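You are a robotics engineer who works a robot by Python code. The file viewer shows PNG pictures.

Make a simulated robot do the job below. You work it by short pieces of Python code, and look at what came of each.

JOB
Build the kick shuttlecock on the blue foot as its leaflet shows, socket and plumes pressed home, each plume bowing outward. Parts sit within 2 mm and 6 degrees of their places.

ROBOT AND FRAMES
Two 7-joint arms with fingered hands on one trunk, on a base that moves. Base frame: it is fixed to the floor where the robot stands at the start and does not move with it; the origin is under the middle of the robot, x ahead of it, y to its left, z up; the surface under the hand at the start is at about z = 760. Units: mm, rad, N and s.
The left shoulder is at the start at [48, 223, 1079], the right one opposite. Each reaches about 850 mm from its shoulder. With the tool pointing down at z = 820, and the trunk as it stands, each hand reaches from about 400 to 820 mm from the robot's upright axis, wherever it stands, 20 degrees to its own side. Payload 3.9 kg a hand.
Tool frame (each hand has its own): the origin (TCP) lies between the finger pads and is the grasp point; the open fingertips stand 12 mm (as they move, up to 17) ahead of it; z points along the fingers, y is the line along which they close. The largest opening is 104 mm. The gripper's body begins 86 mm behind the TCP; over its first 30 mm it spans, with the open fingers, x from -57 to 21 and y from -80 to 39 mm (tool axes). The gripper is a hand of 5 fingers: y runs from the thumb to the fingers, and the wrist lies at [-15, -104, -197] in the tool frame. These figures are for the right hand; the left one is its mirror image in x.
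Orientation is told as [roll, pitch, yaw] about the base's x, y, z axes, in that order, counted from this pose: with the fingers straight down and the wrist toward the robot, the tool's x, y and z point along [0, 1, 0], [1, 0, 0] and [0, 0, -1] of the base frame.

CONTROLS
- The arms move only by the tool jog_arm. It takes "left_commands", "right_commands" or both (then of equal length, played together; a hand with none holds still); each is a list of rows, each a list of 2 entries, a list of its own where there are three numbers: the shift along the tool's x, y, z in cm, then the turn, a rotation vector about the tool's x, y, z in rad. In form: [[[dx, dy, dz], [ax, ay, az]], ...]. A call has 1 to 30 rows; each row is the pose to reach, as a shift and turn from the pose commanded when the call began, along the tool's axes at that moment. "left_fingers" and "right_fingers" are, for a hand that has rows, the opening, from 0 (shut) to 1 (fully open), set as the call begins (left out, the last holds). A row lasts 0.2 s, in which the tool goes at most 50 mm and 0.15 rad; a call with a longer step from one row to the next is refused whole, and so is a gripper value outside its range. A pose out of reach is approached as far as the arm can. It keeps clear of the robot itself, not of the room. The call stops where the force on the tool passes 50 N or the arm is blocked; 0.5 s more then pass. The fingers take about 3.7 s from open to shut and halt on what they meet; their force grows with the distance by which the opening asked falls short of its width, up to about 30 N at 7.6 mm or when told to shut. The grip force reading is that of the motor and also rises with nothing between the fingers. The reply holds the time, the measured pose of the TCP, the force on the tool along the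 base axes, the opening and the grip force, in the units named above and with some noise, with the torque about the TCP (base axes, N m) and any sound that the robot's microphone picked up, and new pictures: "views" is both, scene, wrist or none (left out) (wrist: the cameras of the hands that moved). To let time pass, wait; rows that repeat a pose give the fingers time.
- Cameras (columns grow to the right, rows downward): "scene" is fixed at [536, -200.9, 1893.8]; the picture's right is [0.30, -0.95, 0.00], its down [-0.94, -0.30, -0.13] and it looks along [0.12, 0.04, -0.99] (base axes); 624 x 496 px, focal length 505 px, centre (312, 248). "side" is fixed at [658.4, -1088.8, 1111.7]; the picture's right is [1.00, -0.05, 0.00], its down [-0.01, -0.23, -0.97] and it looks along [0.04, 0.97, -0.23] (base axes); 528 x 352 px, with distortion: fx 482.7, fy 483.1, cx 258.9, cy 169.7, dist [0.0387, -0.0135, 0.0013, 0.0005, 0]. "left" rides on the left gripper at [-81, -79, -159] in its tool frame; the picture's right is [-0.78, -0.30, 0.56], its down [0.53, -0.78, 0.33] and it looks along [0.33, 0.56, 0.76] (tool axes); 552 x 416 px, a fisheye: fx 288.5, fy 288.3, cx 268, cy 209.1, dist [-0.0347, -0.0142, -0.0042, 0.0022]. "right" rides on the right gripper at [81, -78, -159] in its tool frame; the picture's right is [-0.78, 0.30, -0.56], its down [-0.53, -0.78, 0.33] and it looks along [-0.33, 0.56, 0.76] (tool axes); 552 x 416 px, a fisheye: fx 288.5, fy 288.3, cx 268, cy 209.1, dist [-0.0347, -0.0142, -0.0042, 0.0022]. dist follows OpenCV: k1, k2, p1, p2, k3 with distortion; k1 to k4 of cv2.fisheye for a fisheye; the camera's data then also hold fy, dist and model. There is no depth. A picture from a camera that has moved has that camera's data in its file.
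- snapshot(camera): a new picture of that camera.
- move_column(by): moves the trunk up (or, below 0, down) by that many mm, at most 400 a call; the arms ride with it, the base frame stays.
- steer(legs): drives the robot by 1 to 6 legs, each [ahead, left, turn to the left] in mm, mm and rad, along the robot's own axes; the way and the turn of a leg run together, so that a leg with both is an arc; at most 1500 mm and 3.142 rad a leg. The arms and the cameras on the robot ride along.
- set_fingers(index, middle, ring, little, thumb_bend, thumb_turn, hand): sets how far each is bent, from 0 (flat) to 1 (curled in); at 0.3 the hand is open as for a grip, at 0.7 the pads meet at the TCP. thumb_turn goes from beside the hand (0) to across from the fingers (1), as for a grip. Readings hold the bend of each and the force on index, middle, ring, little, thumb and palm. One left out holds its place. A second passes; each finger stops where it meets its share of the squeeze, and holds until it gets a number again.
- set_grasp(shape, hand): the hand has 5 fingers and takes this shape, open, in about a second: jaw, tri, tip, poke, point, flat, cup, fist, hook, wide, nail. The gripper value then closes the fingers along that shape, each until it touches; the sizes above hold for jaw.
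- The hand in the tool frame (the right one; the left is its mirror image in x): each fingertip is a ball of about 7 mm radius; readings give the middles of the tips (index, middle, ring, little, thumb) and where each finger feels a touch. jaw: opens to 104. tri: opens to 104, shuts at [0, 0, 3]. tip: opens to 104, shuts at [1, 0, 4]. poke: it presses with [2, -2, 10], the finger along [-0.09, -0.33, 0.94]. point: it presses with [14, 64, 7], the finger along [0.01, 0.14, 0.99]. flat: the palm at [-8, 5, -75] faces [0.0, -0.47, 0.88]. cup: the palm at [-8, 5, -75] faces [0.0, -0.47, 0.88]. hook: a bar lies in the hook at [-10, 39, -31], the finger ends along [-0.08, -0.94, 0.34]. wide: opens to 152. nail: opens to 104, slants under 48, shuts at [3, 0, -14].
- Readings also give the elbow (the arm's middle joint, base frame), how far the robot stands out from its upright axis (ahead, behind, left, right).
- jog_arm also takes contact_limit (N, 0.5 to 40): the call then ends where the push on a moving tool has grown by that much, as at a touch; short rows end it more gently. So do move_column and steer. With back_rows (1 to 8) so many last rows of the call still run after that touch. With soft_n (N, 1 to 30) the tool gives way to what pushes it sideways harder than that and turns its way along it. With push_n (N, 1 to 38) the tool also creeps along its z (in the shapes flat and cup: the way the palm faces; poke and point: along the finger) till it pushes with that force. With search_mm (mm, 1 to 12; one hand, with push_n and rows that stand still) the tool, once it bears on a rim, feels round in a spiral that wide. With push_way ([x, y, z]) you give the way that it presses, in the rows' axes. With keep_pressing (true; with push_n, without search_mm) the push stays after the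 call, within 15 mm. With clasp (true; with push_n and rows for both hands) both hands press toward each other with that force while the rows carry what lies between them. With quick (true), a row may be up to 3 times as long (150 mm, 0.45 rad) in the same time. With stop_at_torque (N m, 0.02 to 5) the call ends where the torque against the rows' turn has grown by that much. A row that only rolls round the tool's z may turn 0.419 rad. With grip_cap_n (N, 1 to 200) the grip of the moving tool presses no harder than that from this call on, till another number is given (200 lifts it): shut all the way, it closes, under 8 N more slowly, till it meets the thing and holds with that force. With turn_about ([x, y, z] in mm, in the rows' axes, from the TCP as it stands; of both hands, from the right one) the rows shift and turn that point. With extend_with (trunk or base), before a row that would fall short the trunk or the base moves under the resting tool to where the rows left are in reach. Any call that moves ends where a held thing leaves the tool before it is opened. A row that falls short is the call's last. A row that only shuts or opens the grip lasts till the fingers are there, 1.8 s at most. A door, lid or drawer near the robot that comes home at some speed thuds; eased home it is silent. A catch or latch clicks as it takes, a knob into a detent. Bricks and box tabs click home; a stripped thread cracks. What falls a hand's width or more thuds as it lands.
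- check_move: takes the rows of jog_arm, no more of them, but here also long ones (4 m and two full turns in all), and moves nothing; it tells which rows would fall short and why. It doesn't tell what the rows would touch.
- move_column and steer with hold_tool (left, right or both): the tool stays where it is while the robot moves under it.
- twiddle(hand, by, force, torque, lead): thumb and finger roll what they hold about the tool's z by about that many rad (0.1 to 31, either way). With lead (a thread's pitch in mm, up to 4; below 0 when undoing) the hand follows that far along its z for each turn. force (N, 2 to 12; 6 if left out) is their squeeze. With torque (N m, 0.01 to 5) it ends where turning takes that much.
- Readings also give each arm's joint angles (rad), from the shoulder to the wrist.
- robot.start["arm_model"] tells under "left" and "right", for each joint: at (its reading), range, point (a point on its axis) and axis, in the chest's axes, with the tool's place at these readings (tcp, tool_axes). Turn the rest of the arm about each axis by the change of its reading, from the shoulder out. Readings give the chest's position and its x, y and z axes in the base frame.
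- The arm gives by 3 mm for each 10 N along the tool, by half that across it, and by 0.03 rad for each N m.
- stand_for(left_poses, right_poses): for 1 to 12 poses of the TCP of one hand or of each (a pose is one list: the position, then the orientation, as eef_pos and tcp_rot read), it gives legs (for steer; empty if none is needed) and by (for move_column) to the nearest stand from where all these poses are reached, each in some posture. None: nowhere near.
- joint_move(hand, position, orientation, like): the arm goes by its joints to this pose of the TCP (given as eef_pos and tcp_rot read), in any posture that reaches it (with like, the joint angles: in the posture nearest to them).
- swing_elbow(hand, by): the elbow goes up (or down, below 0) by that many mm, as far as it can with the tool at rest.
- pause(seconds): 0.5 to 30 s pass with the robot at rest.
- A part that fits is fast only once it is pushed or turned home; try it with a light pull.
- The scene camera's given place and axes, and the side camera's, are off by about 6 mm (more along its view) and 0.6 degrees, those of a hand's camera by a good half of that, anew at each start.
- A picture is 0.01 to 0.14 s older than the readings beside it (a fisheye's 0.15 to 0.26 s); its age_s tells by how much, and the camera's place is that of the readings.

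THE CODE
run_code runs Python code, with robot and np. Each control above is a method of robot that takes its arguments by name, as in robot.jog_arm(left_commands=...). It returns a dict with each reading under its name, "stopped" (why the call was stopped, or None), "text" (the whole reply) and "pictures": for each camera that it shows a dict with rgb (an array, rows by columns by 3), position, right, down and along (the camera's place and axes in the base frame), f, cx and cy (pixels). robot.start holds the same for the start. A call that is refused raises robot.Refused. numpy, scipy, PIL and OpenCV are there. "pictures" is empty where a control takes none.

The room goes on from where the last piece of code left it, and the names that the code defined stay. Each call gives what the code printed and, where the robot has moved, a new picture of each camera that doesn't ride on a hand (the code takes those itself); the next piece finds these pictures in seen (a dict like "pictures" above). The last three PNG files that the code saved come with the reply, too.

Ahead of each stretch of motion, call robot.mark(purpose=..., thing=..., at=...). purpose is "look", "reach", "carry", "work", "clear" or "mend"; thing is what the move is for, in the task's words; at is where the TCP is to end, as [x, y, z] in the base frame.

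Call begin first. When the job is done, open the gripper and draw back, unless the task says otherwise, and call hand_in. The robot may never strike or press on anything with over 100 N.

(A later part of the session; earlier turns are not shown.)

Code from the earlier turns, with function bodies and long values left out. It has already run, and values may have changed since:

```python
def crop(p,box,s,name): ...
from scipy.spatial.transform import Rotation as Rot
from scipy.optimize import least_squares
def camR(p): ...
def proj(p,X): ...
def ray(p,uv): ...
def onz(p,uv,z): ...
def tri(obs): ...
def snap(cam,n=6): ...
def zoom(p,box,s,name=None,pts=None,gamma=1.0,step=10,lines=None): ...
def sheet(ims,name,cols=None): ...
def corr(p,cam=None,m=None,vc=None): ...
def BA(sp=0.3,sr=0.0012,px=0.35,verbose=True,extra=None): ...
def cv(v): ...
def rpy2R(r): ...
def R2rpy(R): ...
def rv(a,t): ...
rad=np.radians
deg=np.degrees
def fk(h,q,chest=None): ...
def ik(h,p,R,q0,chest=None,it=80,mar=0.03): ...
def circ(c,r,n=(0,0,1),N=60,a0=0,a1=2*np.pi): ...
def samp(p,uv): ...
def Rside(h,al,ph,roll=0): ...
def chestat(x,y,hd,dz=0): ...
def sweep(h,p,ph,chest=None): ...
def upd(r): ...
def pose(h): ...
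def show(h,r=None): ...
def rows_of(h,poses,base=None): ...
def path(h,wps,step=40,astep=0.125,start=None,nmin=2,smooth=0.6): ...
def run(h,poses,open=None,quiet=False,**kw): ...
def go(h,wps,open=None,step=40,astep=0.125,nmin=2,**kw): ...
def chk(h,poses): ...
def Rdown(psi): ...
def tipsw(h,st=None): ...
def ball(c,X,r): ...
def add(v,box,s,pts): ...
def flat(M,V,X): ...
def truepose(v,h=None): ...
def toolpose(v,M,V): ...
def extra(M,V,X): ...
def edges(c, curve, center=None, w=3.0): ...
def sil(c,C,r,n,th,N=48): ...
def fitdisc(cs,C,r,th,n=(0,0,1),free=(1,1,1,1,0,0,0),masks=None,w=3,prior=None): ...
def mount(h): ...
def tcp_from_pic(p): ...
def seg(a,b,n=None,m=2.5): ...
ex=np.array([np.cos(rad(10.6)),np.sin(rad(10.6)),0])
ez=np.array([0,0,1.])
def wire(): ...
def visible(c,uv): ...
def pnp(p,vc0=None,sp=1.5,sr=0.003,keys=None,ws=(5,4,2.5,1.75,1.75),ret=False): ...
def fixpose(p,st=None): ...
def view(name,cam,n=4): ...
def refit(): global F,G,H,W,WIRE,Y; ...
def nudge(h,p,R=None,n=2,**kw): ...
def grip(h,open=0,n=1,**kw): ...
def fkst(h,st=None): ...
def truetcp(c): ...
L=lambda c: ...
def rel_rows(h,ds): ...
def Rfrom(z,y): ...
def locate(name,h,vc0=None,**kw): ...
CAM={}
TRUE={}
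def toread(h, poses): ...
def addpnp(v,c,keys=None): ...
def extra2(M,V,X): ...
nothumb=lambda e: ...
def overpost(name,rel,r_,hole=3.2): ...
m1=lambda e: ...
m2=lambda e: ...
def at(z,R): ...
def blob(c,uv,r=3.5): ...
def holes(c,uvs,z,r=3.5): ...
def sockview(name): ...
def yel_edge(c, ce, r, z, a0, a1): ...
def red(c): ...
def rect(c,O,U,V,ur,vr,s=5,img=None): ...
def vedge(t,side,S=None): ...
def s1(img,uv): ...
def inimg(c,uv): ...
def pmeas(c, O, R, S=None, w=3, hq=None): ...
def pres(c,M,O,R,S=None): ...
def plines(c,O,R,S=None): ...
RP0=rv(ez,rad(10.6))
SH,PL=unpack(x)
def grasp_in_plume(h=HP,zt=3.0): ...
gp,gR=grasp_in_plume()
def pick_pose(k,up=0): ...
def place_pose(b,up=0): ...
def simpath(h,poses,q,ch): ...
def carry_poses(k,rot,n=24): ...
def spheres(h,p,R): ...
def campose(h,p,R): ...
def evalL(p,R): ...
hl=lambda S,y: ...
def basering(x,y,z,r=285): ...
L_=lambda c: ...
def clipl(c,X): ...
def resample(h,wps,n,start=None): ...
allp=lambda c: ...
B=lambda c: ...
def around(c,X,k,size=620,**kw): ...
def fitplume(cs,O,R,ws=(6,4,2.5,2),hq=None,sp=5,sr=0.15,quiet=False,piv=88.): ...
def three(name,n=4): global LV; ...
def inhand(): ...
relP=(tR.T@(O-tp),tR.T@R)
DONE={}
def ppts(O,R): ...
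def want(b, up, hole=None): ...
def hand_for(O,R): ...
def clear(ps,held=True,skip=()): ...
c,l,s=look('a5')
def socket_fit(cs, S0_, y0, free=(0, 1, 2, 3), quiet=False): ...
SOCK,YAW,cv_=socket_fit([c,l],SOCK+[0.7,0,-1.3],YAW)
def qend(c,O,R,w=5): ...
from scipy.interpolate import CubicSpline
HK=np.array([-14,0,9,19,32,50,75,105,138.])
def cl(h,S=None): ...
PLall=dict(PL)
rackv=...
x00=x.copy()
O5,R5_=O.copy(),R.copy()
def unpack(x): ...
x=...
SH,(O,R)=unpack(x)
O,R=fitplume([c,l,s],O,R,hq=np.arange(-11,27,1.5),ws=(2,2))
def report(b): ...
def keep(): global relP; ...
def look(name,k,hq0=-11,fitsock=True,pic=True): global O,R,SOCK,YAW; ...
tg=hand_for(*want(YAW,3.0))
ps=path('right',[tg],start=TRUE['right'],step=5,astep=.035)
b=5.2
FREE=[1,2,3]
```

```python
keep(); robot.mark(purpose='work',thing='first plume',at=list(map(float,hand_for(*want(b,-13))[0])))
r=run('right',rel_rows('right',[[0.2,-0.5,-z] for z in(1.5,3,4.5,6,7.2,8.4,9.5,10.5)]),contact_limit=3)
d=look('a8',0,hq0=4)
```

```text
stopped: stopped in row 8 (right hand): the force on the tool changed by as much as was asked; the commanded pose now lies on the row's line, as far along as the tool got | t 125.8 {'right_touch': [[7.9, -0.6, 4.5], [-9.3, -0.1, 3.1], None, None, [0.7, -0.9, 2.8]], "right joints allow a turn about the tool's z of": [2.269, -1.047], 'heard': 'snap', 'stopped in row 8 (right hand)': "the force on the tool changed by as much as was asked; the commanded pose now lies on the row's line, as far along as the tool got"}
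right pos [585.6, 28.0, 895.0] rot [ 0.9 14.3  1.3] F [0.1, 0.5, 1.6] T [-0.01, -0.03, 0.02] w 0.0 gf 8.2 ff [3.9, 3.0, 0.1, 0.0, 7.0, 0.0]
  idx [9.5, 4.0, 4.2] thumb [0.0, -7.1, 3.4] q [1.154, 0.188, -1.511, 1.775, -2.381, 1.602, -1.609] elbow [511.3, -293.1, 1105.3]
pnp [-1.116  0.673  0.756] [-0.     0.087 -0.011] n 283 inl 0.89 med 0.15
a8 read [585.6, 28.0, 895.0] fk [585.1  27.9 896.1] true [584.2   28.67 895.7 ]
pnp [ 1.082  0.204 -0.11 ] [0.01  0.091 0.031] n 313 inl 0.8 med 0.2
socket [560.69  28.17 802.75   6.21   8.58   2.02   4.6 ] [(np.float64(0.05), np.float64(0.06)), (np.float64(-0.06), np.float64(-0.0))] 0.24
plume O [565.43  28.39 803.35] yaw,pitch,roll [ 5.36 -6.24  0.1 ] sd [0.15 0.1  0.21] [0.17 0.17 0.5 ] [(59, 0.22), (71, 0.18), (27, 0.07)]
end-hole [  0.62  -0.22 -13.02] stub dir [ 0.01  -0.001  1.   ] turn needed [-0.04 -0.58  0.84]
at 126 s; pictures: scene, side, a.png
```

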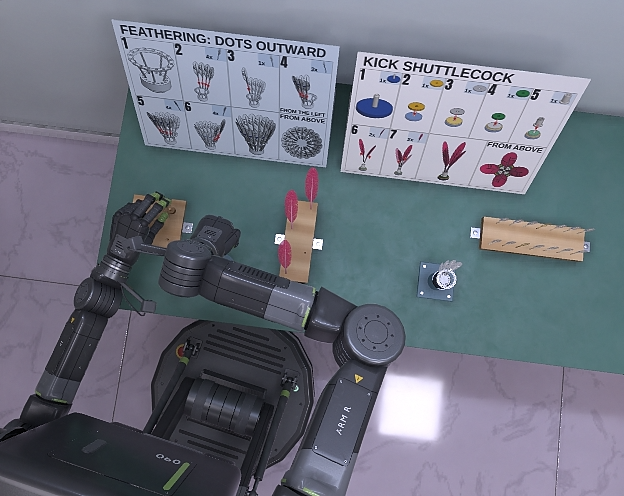

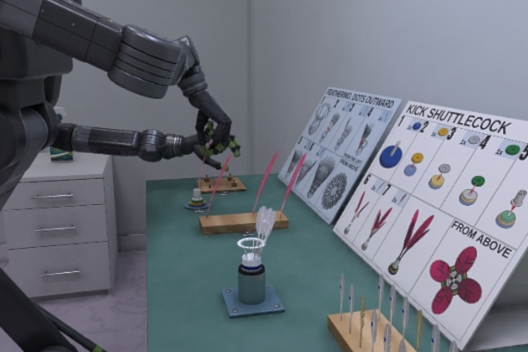

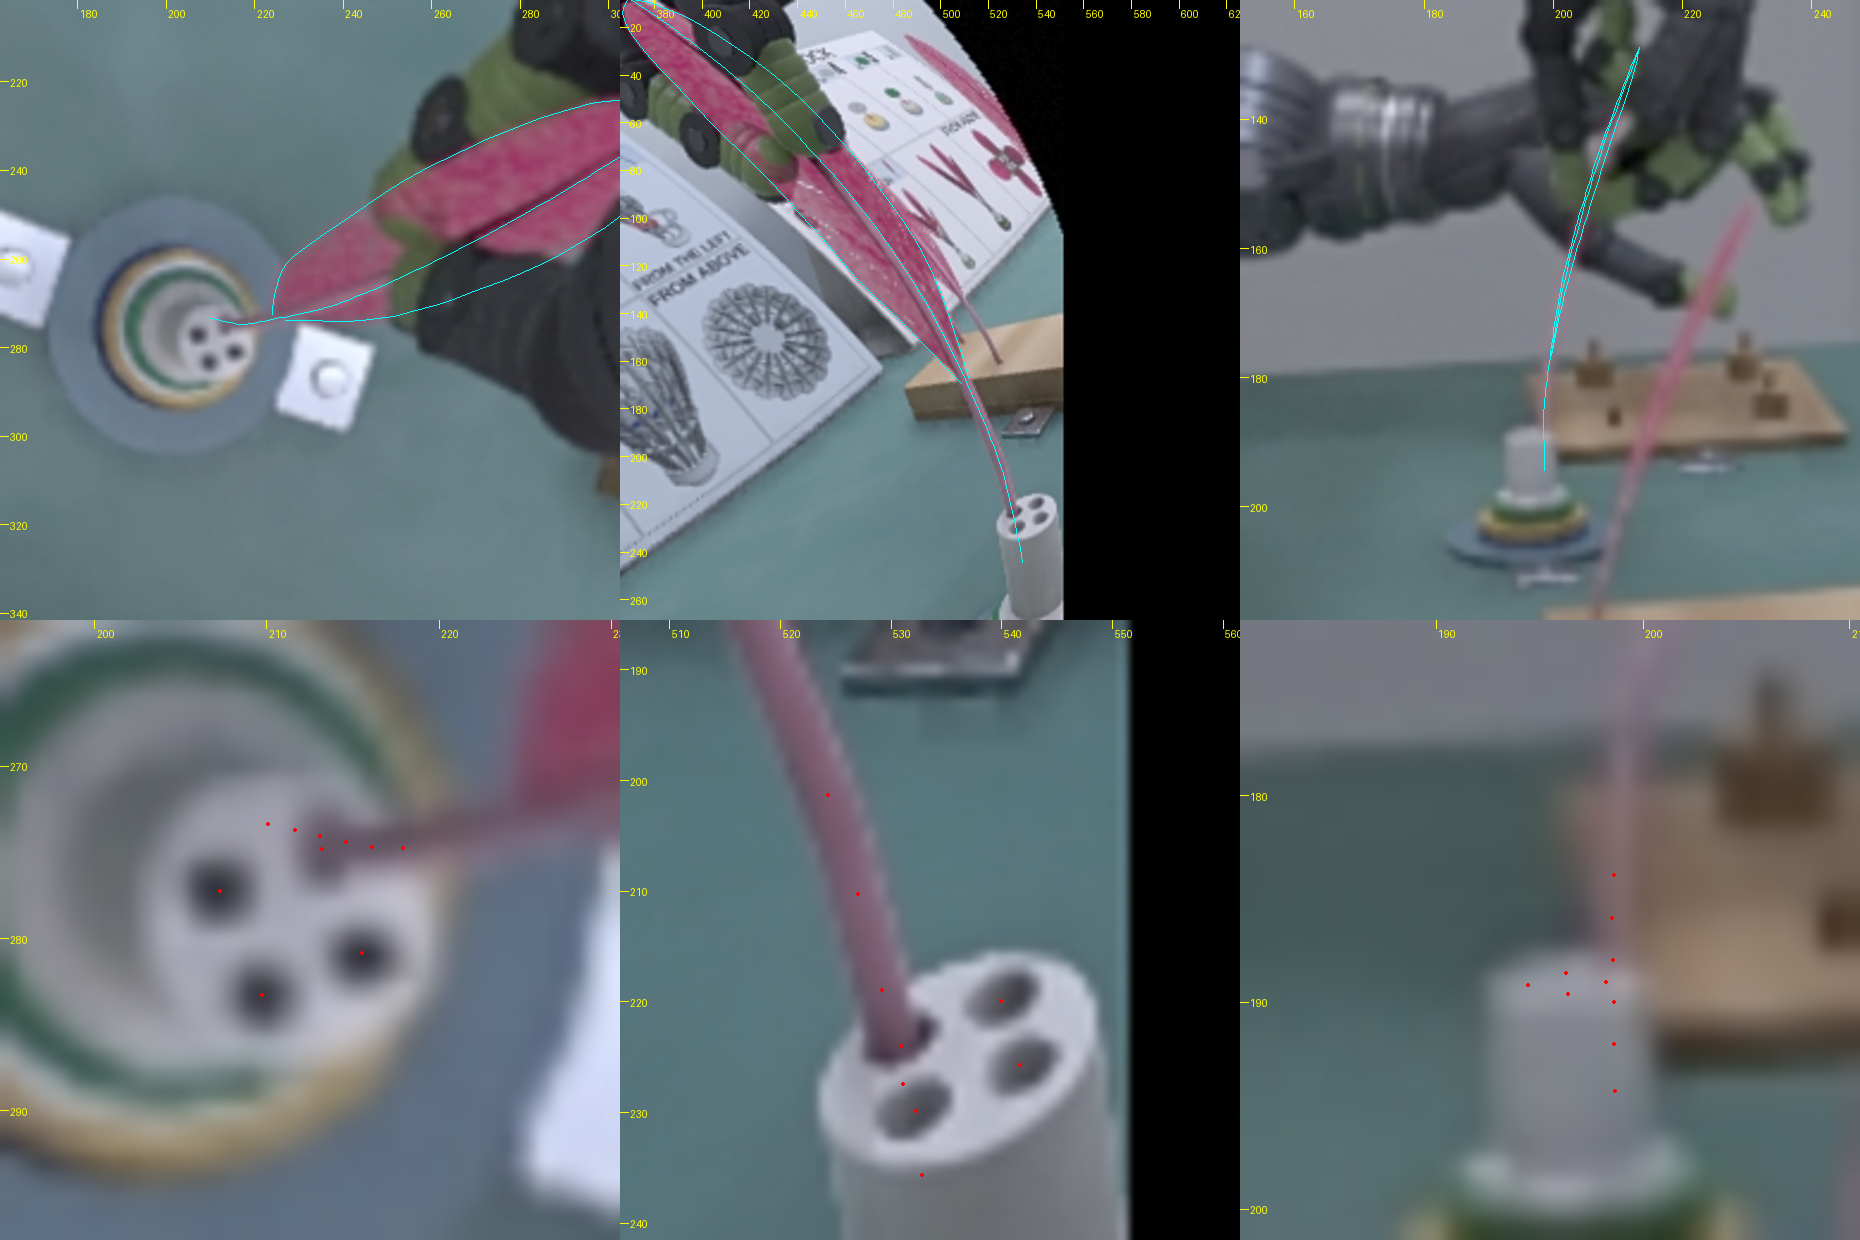

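```python
tp,tR=TRUE['right']; robot.mark(purpose='clear',thing='first plume',at=list(map(float,tp-75*tR[:,2])))
r=grip('right',20)
keep(); d=look('a9',0,hq0=4)
```

```text
stopped: None | t 127.5 {'left_mean force': [0.02, 0.06, -0.15], 'right_mean force': [0.2, 0.06, 0.65], "right joints allow a turn about the tool's z of": [2.269, -1.047]}
right pos [585.4, 28.1, 894.7] rot [ 0.9 14.3  1.3] F [-0.2, -0.9, 0.3] T [-0.02, -0.02, -0.02] w 19.8 gf 0.1 ff [0.0, 0.0, 0.0, 0.0, 0.0, 0.1]
  idx [9.5, 16.9, 4.1] thumb [-1.1, -17.6, 2.6] q [1.152, 0.188, -1.511, 1.775, -2.381, 1.6, -1.609] elbow [514.5, -292.8, 1103.4]
pnp [-0.942  1.028  0.527] [-0.012  0.071  0.008] n 284 inl 0.89 med 0.14
a9 read [585.4, 28.1, 894.7] fk [584.4  28.3 895.4] true [584.25  29.1  895.19]
pnp [1.079 0.061 0.006] [0.011 0.098 0.048] n 306 inl 0.74 med 0.24
socket [561.72  28.39 802.37   5.6    8.55   2.     4.56] [(np.float64(0.08), np.float64(0.12)), (np.float64(-0.06), np.float64(0.01))] 0.17
plume O [565.91  29.23 803.98] yaw,pitch,roll [ 3.19 -3.99 -0.05] sd [0.12 0.1  0.19] [0.15 0.14 0.36] [(85, 0.21), (75, 0.27), (32, 0.08)]
end-hole [ -0.47   0.37 -12.02] stub dir [0.049 0.004 0.999] turn needed [ 0.27 -2.81  2.41]
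at 128 s; pictures: scene, side, a.png
```

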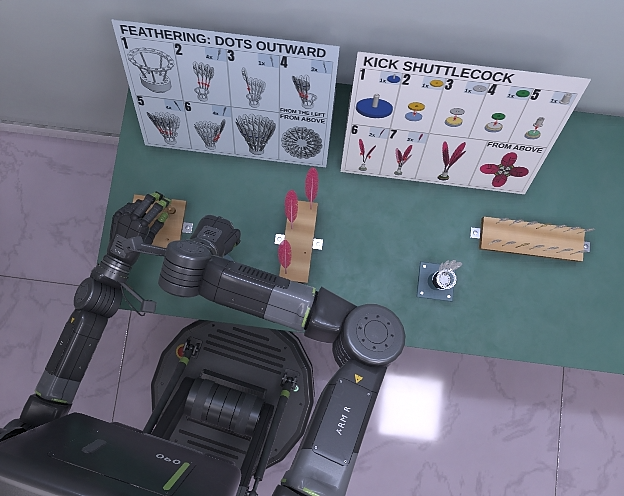

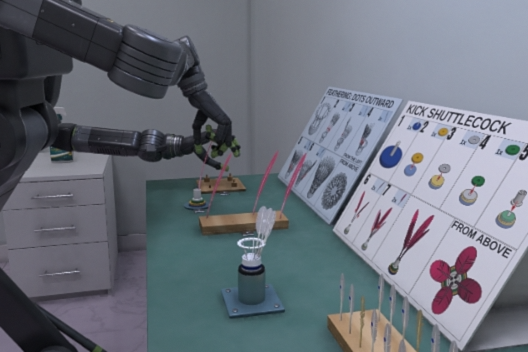

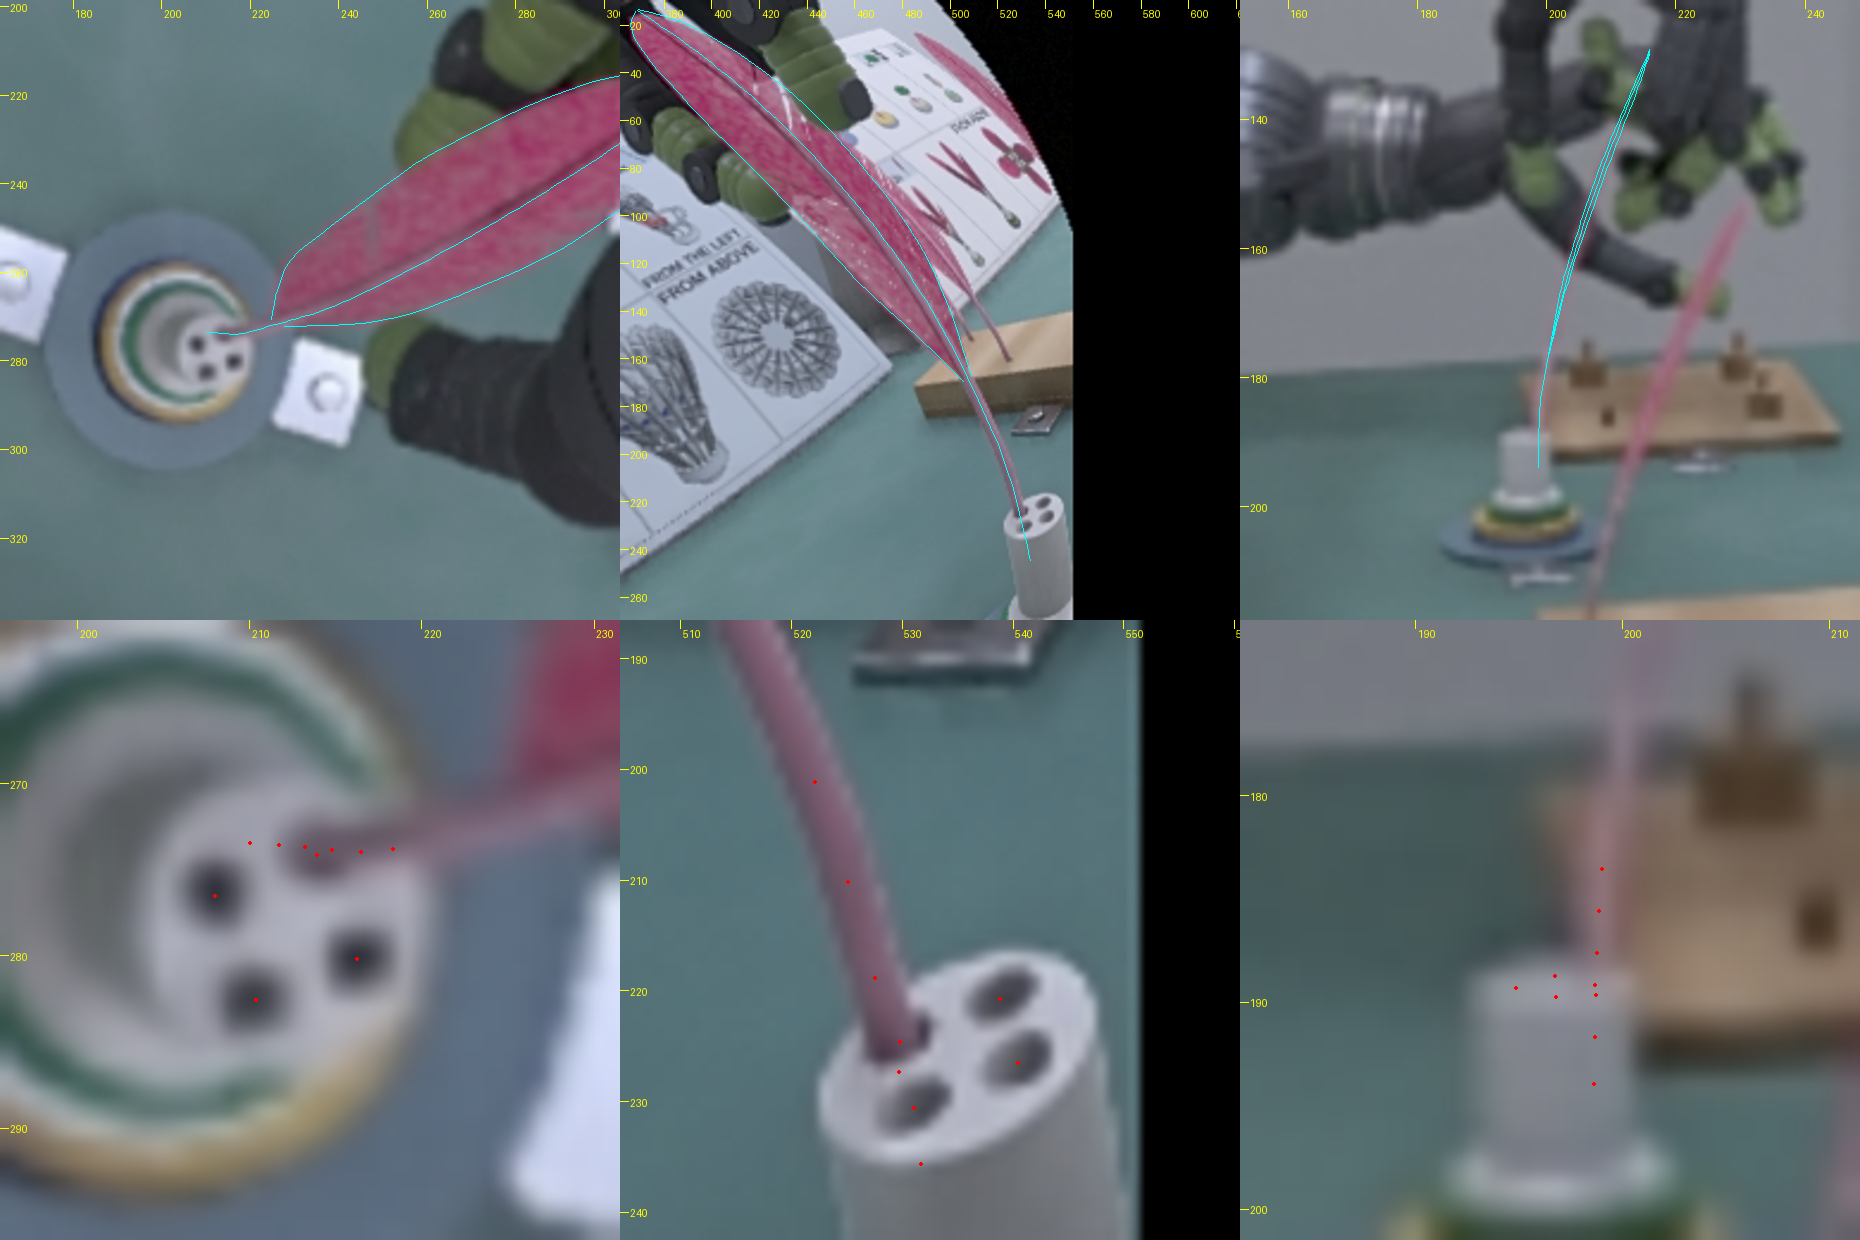

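```python
DONE['A']=(O.copy(),R.copy())
print(SH,gp,gR,PL.keys())
```

```text
{'a': array([ 0.183,  0.196, -0.031]), 'h0': np.float64(29.820113404553634), 'h1': np.float64(138.48396272413845), 'wl': array([ 1.5  ,  4.347,  7.853, 12.722, 14.202, 14.872, 13.095,  9.867,  5.473,  0.5  ]), 'wr': array([ 1.5  ,  3.622,  6.605, 10.206, 11.637, 12.391, 10.83 ,  7.969,  3.703,  0.5  ]), 'cam': np.float64(0.14370374688944274), 'stub': np.float64(13.58254186511031), 'ss': np.float64(0.11959100360448091), 'xk': array([-1.113,  0.562,  1.737,  4.11 ,  7.661, 12.727, 22.256, 35.92 , 53.614])} [30.432  0.    90.729] [[-0.     0.91  -0.415]
 [ 1.     0.    -0.   ]
 [ 0.    -0.415 -0.91 ]] dict_keys(['P1', 'P3', 'P4'])
at 128 s; pictures: none, as the robot has not moved
```

```python
tp,tR=TRUE['right']; print(tp,deg(R2rpy(tR)),pose('right')[0])
for k in PL: print(k,PL[k][0].round(1),deg(Rot.from_matrix(PL[k][1]).as_euler('ZYX')).round(1),pick_pose(k)[0].round(1),deg(R2rpy(pick_pose(k)[1])).round(1))
A=DONE['A']; pts=ppts(*A); loc=(pts-tp)@tR; print('vane in hand',[( (lambda v:v.round(1).tolist())((A[0]+A[1]@cl(h)[0]-tp)@tR)) for h in (80,90,100,110,120,130,138)])
pp,pR=pick_pose('P4')
w=[(tp-25*tR[:,2]+2*tR[:,1],tR),(tp-60*tR[:,2]+10*tR[:,1],tR),(tp-90*tR[:,2]+20*tR[:,1],tR),(pp-120*pR[:,2],pR),(pp-75*pR[:,2],pR)]
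ps=path('right',w,start=TRUE['right'],step=30); ps+=ps[-1:]*2
print(len(ps),[p.round().tolist() for p,_ in ps]); clear(ps,held=False); chk('right',toread('right',ps))
```

```text
[584.251  29.097 895.194] [ 0.906 14.395  1.265] [585.4  28.1 894.7]
P1 [ 593.3 -114.9  780.1] [10.7  0.   0. ] [ 623.2 -109.2  870.8] [ 0.  24.5 10.7]
P3 [691.6 -96.5 780.1] [10.9  0.   0. ] [721.5 -90.7 870.8] [ 0.  24.5 10.9]
P4 [ 747.4 -122.7  780.1] [11.1  0.   0. ] [ 777.3 -116.8  870.8] [ 0.  24.5 11.1]
vane in hand [[1.1, 2.8, 9.3], [1.4, 3.8, -1.6], [1.7, 5.1, -12.5], [2.0, 6.7, -23.6], [2.4, 8.5, -34.7], [2.7, 10.5, -45.9], [3.0, 12.2, -54.9]]
17 [[588.0, 29.0, 906.0], [597.0, 29.0, 927.0], [610.0, 29.0, 952.0], [626.0, 26.0, 972.0], [648.0, 14.0, 978.0], [671.0, -2.0, 978.0], [695.0, -18.0, 978.0], [718.0, -34.0, 979.0], [742.0, -50.0, 979.0], [765.0, -66.0, 979.0], [788.0, -82.0, 980.0], [812.0, -97.0, 980.0], [820.0, -108.0, 969.0], [812.0, -110.0, 949.0], [808.0, -111.0, 939.0], [808.0, -111.0, 939.0], [808.0, -111.0, 939.0]]
clear hand/plume/left [[-1, -1, 2, 16, 32, 54, 80, 64, 53, 54, 50, 48, 41, 21, 11, 11, 11], [99, 99, 99, 99, 99, 99, 99, 99, 99, 99, 99, 99, 99, 99, 99, 99, 99], [117, 119, 125, 136, 152, 170, 189, 210, 232, 255, 279, 304, 314, 308, 304, 304, 304]]
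every row is in reach
right fingertips at the last pose, as now bent (base frame): [[821.0, -99.0, 926.0], [824.0, -116.0, 926.0], [830.0, -131.0, 991.0], [834.0, -143.0, 997.0], [792.0, -114.0, 942.0]]
at 128 s; pictures: scene, side
```

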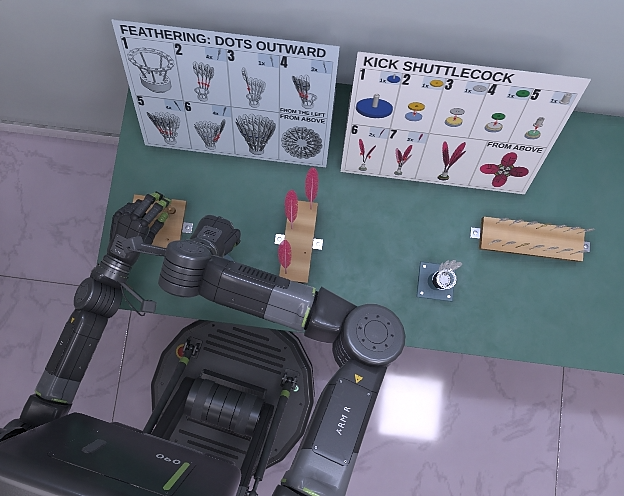

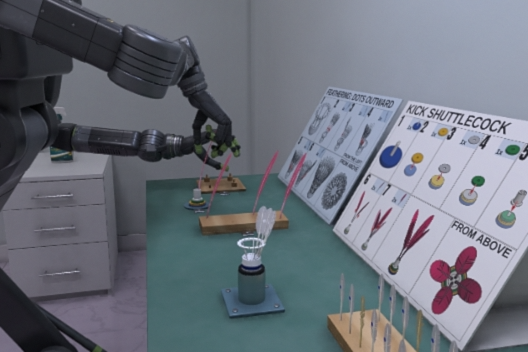

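```python
sc=seen['scene']; sd=seen['side']
def rayp(c,uv):
    f=c['f']; d=np.array(c['right'])*(uv[0]-c['cx'])/f+np.array(c['down'])*(uv[1]-c['cy'])/f+np.array(c['along']); return np.array(c['position'],float),d/np.linalg.norm(d)
def tri2(a,b):
    (p,d),(q,e)=a,b; t=np.linalg.lstsq(np.c_[d,-e],q-p,rcond=None)[0]; return ((p+t[0]*d+q+t[1]*e)/2).round(),np.linalg.norm(p+t[0]*d-q-t[1]*e).round(1)
print(tri2(rayp(sc,(340,45)),rayp(sd,(378,79))),tri2(rayp(sc,(111,20)),rayp(sd,(335,86))),tri2(rayp(sc,(358,52)),rayp(sd,(384,79))))
for uv in((128,150),(326,167),(341,171)):
    p,d=rayp(sc,uv); print((p+d*(760-p[2])/d[2]).round())
for p,R_ in ps[9:15]:
    X,r_=spheres('right',p,R_); i=np.argmax(X[:,0]+r_); print((X[i]).round(),r_[i])
X,r_=spheres('right',pp,pR); i=np.argmax(X[:,0]+r_); print((X[i]).round(),r_[i])
```

```text
(array([ 966., -103., 1076.]), np.float64(43.5)) (array([ 940.,  315., 1026.]), np.float64(6.3)) (array([ 966., -137., 1076.]), np.float64(38.3))
[768. 322. 760.]
[ 868. -129.  760.]
[ 870. -165.  760.]
[ 814.  -54. 1040.] 17.0
[ 820.  -92. 1076.] 37.0
[ 845. -107. 1075.] 37.0
[ 877. -142. 1040.] 15.0
[ 869. -145. 1020.] 15.0
[ 865. -146. 1010.] 15.0
[ 834. -152.  942.] 15.0
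at 128 s; pictures: none, as the robot has not moved
```

```python
tp,tR=TRUE['right']
w=[(tp-25*tR[:,2]+5.5*tR[:,1],tR),(tp-60*tR[:,2]+12*tR[:,1],tR),(tp-85*tR[:,2]+20*tR[:,1],tR),(pp-112*pR[:,2],pR),(pp-75*pR[:,2],pR)]
ps=path('right',w,start=TRUE['right'],step=30); ps+=ps[-1:]*2
robot.mark(purpose='reach',thing='second plume',at=pp.round().tolist())
run('right',toread('right',ps),open=26)
c,l,s=three('b0')
O,R=fitplume([c,s],*PL['P4']); PL['P4']=(O,R)
Oa,Ra=fitplume([l,s,corr(view('b0t','scene',4))],*DONE['A'])
SOCK,YAW,cv_=socket_fit([l],SOCK,YAW,FREE) if False else (SOCK,YAW,None)
sheet([around(cc,O+R@cl(75)[0],kk,lines=plines(cc,O,R),gamma=.7,step=20) for cc,kk in((c,70),(s,48))]+[around(cc,Oa+Ra@cl(60)[0],kk,lines=plines(cc,Oa,Ra),gamma=.7,step=20) for cc,kk in((l,150),(s,48))],'a.png',2)
```

```text
stopped: None | t 130.8 {'left_mean force': [-0.03, -0.02, -0.26], 'right_mean force': [-0.54, 0.0, 0.31], "right joints allow a turn about the tool's z of": [0.698, -0.175]}
right pos [811.2, -110.0, 936.5] rot [ 0.2 24.7 11.3] F [0.4, -0.1, -0.5] T [0.04, 0.01, -0.03] w 24.7 gf 0.1 ff [0.0, 0.0, 0.1, 0.1, 0.0, 0.0]
  idx [8.9, 20.9, 4.0] thumb [-0.2, -21.3, 3.1] q [1.367, 0.136, -1.33, 0.733, -1.944, 1.353, -2.752] elbow [535.6, -276.4, 1173.5]
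pnp [-0.763  0.297  1.329] [-0.065  0.084 -0.022] n 280 inl 0.93 med 0.11
b0 read [811.2, -110.0, 936.5] fk [ 809.4 -110.2  937.3] true [ 810.15 -109.91  937.88]
pnp [ 2.353 -0.487  0.761] [0.033 0.131 0.03 ] n 319 inl 0.76 med 0.22
plume O [ 747.44 -122.49  780.81] yaw,pitch,roll [10.03  0.1  -0.19] sd [0.13 0.16 0.48] [0.24 0.15 0.53] [(64, 0.12), (45, 0.08)]
plume O [566.11  28.92 802.96] yaw,pitch,roll [ 3.98 -4.42 -0.27] sd [0.14 0.08 0.22] [0.16 0.15 0.45] [(69, 0.18), (36, 0.07), (76, 0.1)]
at 131 s; pictures: scene, side, a.png
```

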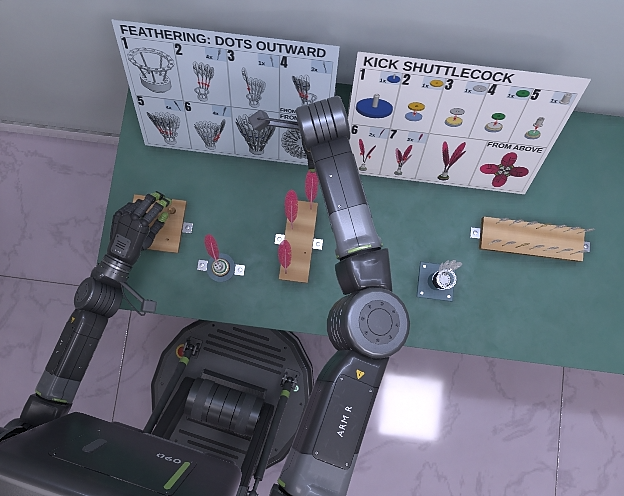

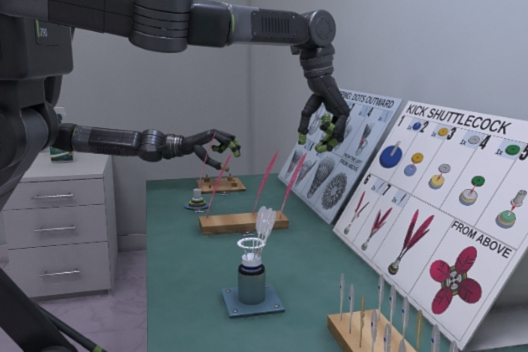

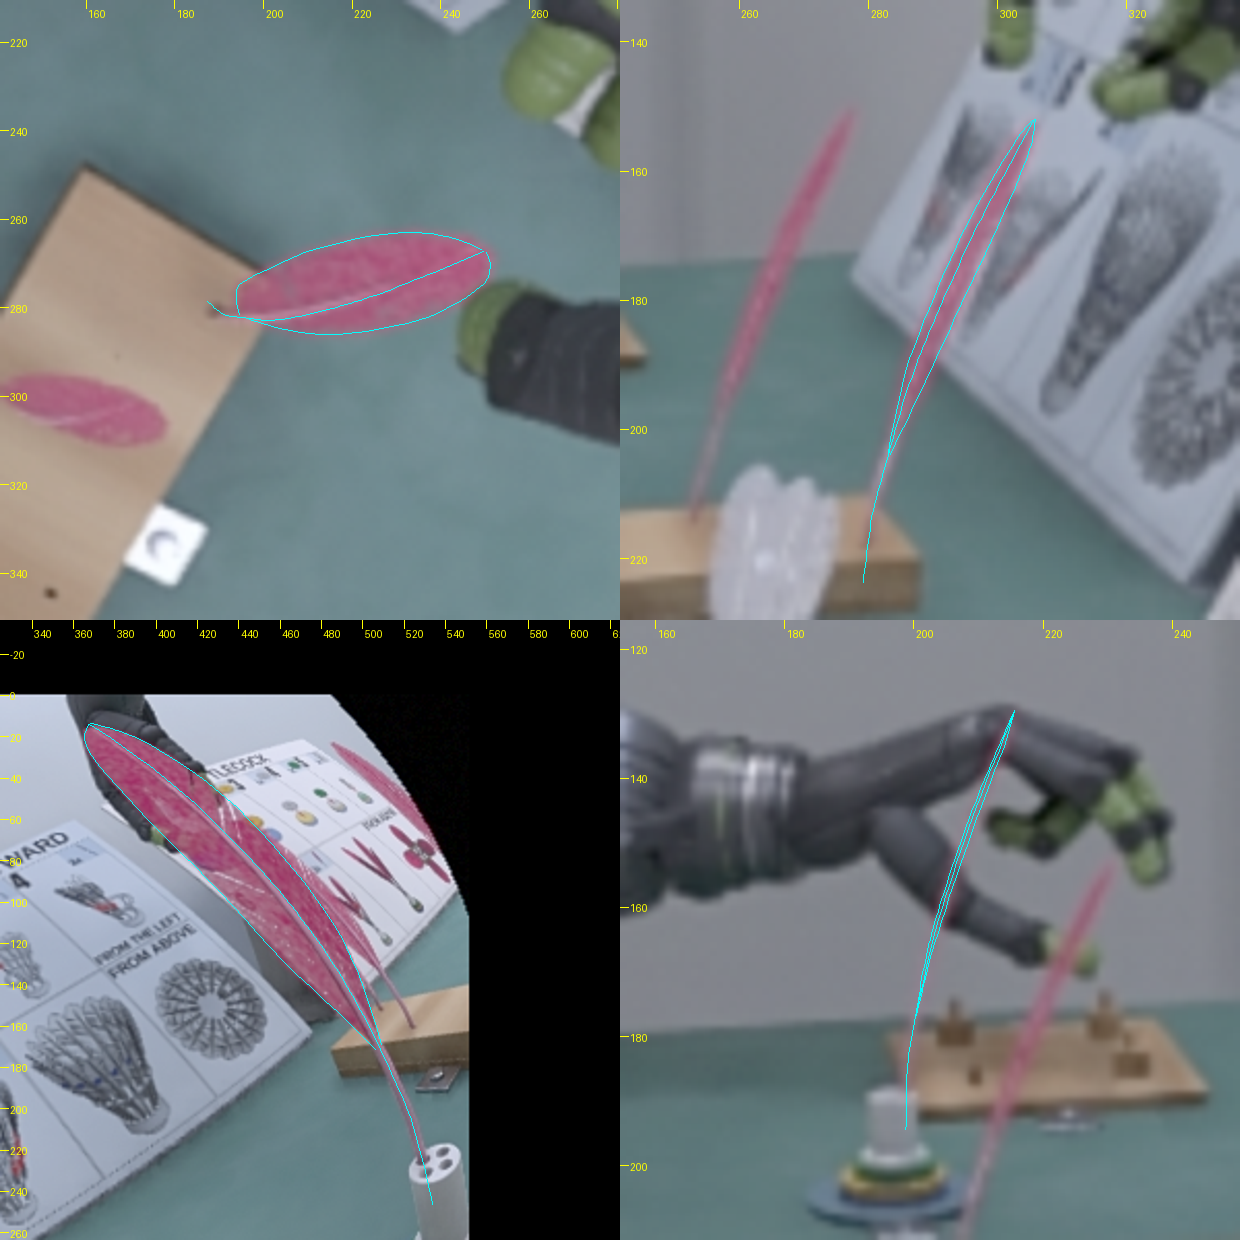

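```python
DONE['A']=(Oa,Ra)
O,R=PL['P4']; O=O+R@cl(0)[0]*0; PL['P4']=(O-np.array([0.1,0,0.5]),R)
pp,pR=pick_pose('P4')
ps=path('right',[(pp-50*pR[:,2]+4*pR[:,1],pR),(pp,pR)],start=TRUE['right'],step=20); ps+=ps[-1:]*2
chk('right',toread('right',ps))
run('right',toread('right',ps),open=16)
c=locate('b1','right'); print(pp,(TRUE['right'][0]-pp)@pR)
```

```text
every row is in reach
right fingertips at the last pose, as now bent (base frame): [[791.0, -105.0, 858.0], [794.0, -123.0, 858.0], [797.0, -139.0, 924.0], [801.0, -149.0, 930.0], [756.0, -121.0, 876.0]]
stopped: None | t 132.5 {'left_mean force': [-0.22, 0.39, -0.12], 'right_mean force': [-0.07, 0.1, 0.19], "right joints allow a turn about the tool's z of": [1.047, -0.175]}
right pos [777.6, -115.3, 870.6] rot [-0.2 24.2 10.1] F [-0.7, 0.4, 0.1] T [-0.03, 0.02, 0.02] w 17.3 gf 0.0 ff [0.0, 0.1, 0.0, 0.0, 0.0, 0.0]
  idx [8.8, 15.0, 3.8] thumb [-0.3, -16.0, 3.0] q [1.244, 0.239, -1.388, 0.942, -2.011, 1.271, -2.602] elbow [520.7, -311.1, 1131.2]
pnp [-0.62  -0.689  0.31 ] [-0.149  0.157  0.025] n 210 inl 0.94 med 0.13
b1 read [777.6, -115.3, 870.6] fk [ 775.9 -117.4  870. ] true [ 776.53 -116.44  871.06]
[ 777.409 -116.857  870.984] [ 0.563 -0.753  0.264]
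at 133 s; pictures: scene, side
```

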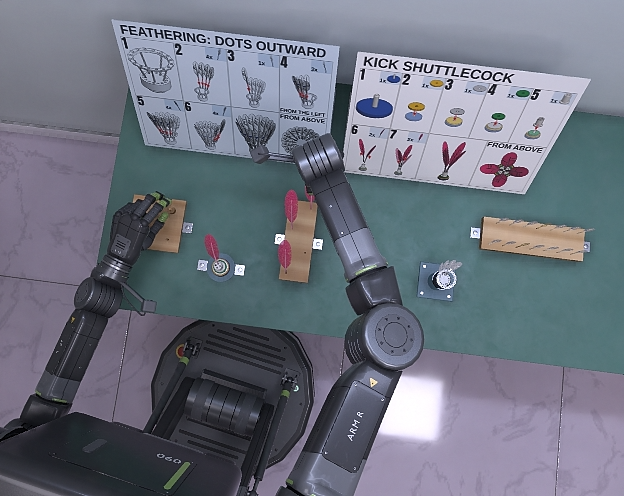

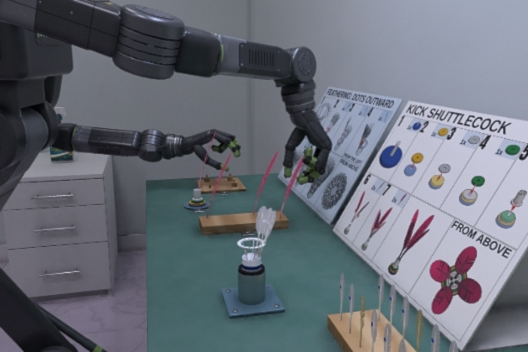

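```python
grip('right',0,grip_cap_n=8)
c,l,s=three('b2'); O,R=fitplume([c,s],*PL['P4']); keep(); print(relP[0])
sheet([around(cc,O+R@cl(55)[0],kk,lines=plines(cc,O,R),gamma=.7,step=20) for cc,kk in((c,70),(l,70),(s,48))],'a.png',3)
```

```text
stopped: None | t 134.3 {'left_mean force': [0.13, 0.11, 0.05], 'right_mean force': [0.28, -0.04, 0.15], 'right_touch': [[8.7, 1.4, 3.2], [-8.5, -0.9, 3.0], None, None, [-0.1, -1.0, 1.3]], "right joints allow a turn about the tool's z of": [1.047, -0.175]}
right pos [777.5, -115.6, 871.0] rot [-0.2 24.2 10.1] F [0.6, 0.8, 0.0] T [0.0, 0.01, -0.01] w 1.0 gf 7.8 ff [2.8, 3.2, 0.1, 0.1, 6.0, 0.1]
  idx [9.6, 6.0, 3.0] thumb [-0.1, -7.6, 1.7] q [1.244, 0.241, -1.388, 0.944, -2.011, 1.271, -2.602] elbow [520.7, -311.1, 1131.2]
pnp [-0.916 -0.493 -0.192] [-0.131  0.172  0.056] n 211 inl 0.93 med 0.13
b2 read [777.5, -115.6, 871.0] fk [ 775.9 -118.1  870.1] true [ 776.13 -116.48  870.92]
pnp [ 2.435 -0.148  0.657] [0.023 0.126 0.045] n 318 inl 0.78 med 0.24
plume O [ 747.25 -121.89  781.85] yaw,pitch,roll [ 2.17  0.37 -2.63] sd [0.17 0.18 0.56] [0.43 0.19 1.5 ] [(49, 0.12), (26, 0.05)]
[ 0.277  9.991 93.261]
at 134 s; pictures: scene, side, a.png
```

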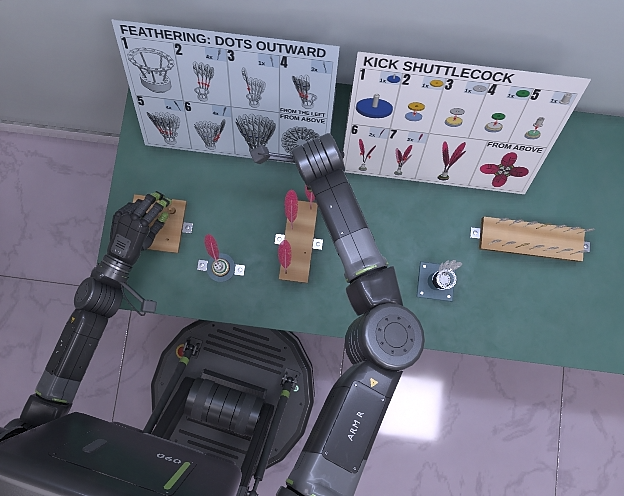

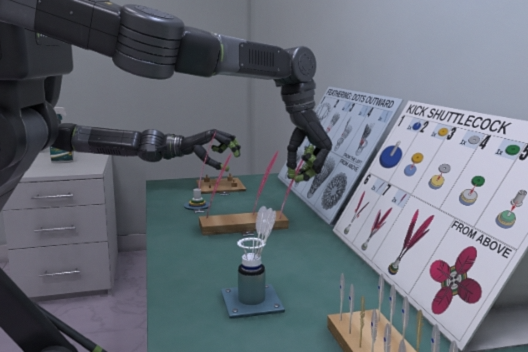

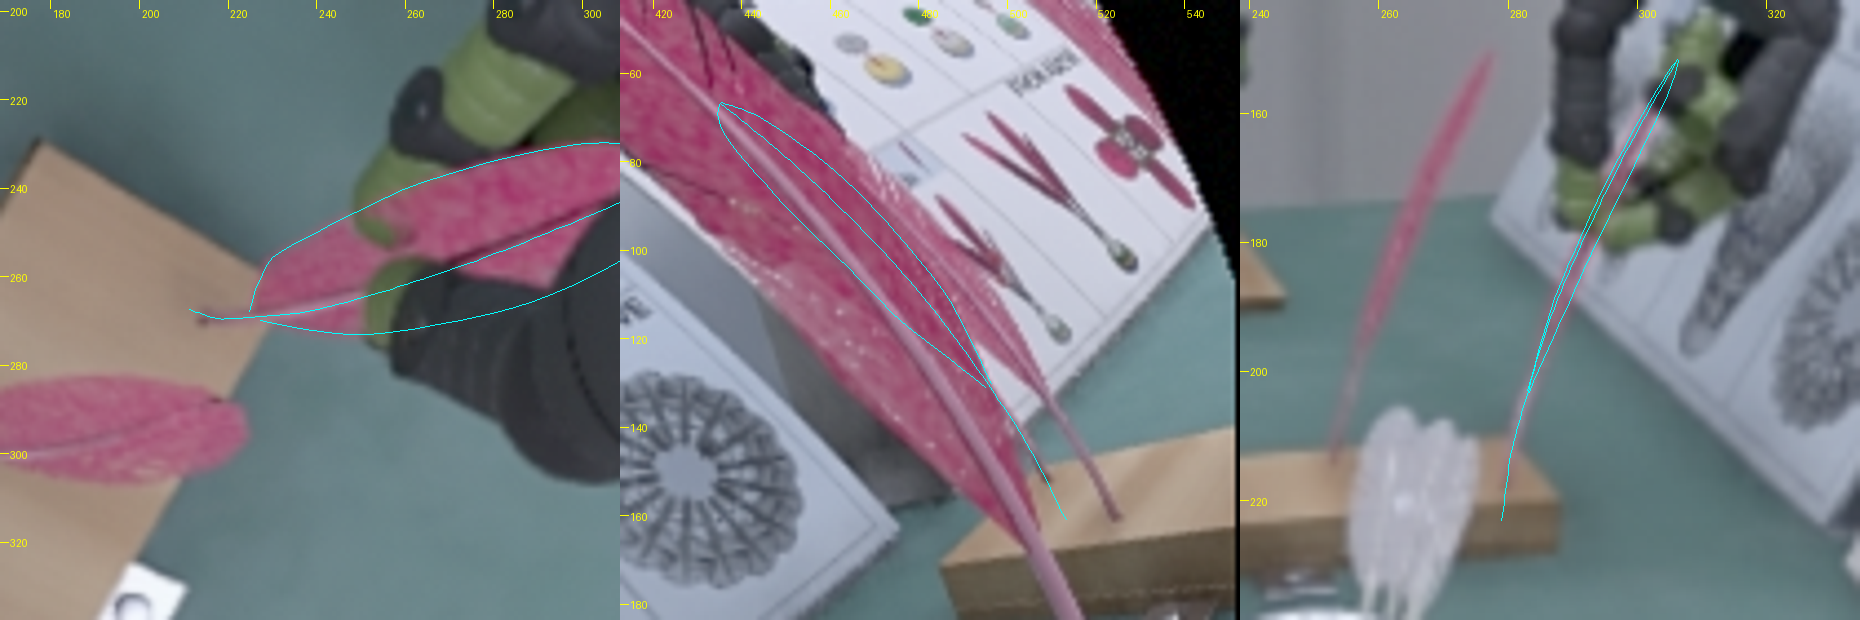

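```python
SH['ss']=0.08
b=YAW+180
robot.mark(purpose='carry',thing='second plume',at=hand_for(*want(b,8))[0].round().tolist())
u=ez+0.07*ex
run('right',rel_rows('right',[u*z for z in (2,5,10,17,27,40,54,66,72,72)]))
c,l,s=three('b3'); O,R=fitplume([c,s],*inhand(),hq=np.arange(-11,27,1.)); keep(); print(relP[0])
sheet([around(cc,O+R@cl(55)[0],kk,lines=plines(cc,O,R),gamma=.7,step=20) for cc,kk in((c,70),(l,70),(s,48))],'a.png',3)
def pw(o,yaw): return hand_for(np.array(o,float),rv(ez,rad(yaw))@rv([0,1,0],rad(-4.5)))
w=[pw((745,-85,870),-18),pw((700,-25,875),-60),pw((625,-18,875),-105),pw((560,-12,872),-152),hand_for(*want(b,40)),hand_for(*want(b,8))]
ps=path('right',w,start=TRUE['right'],astep=0.14); print(len(ps)); clear(ps); print([np.r_[p,deg(R2rpy(R_))].round().tolist() for p,R_ in w])
chk('right',toread('right',ps[:30]))
```

```text
stopped: None | t 136.5 {'right_touch': [[9.2, 1.3, 3.5], [-7.4, -1.2, 4.8], None, None, [-0.9, -1.1, 2.9]], "right joints allow a turn about the tool's z of": [1.047, -0.349]}
right pos [781.7, -116.3, 943.4] rot [-0.2 24.2 10. ] F [-0.7, 0.1, 0.1] T [0.03, 0.03, -0.02] w 0.1 gf 8.0 ff [2.8, 3.6, 0.1, 0.1, 6.5, 0.0]
  idx [8.2, 6.3, 3.8] thumb [-0.3, -7.1, 2.7] q [1.339, 0.26, -1.326, 1.009, -1.983, 1.408, -2.592] elbow [531.8, -315.0, 1162.6]
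pnp [-0.608  1.26  -1.862] [-0.147  0.094  0.132] n 329 inl 0.94 med 0.11
b3 read [781.7, -116.3, 943.4] fk [ 781.2 -116.3  943.2] true [ 780.99 -115.44  941.71]
pnp [ 2.421 -0.162  0.648] [0.035 0.119 0.037] n 320 inl 0.79 med 0.22
plume O [ 749.8  -120.46  853.71] yaw,pitch,roll [ 2.73  1.64 -2.31] sd [0.16 0.16 0.48] [0.38 0.15 1.22] [(73, 0.07), (35, 0.07)]
[ 1.098  7.423 93.189]
25
clear hand/plume/left [[8, 16, 27, 32, 29, 27, 30, 37, 45, 55, 61, 54, 52, 51, 46, 43, 43, 45, 49, 56, 55, 48, 43, 36, 31], [16, 18, 11, 4, 5, 17, 30, 43, 54, 62, 70, 69, 61, 52, 46, 40, 36, 33, 33, 35, 32, 22, 16, 12, 10], [293, 285, 274, 263, 250, 237, 224, 212, 202, 195, 191, 188, 185, 183, 180, 177, 174, 173, 164, 152, 137, 118, 101, 83, 71]]
[[766.0, -92.0, 961.0, 1.0, 18.0, -10.0], [711.0, -44.0, 966.0, 1.0, 18.0, -52.0], [619.0, -39.0, 966.0, 1.0, 18.0, -97.0], [541.0, -22.0, 963.0, 1.0, 18.0, -144.0], [536.0, 26.0, 947.0, 1.0, 18.0, -166.0], [536.0, 26.0, 915.0, 1.0, 18.0, -166.0]]
every row is in reach
right fingertips at the last pose, as now bent (base frame): [[534.0, 16.0, 911.0], [532.0, 34.0, 911.0], [515.0, 47.0, 980.0], [512.0, 59.0, 984.0], [544.0, 27.0, 915.0]]
at 137 s; pictures: scene, side, a.png
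```

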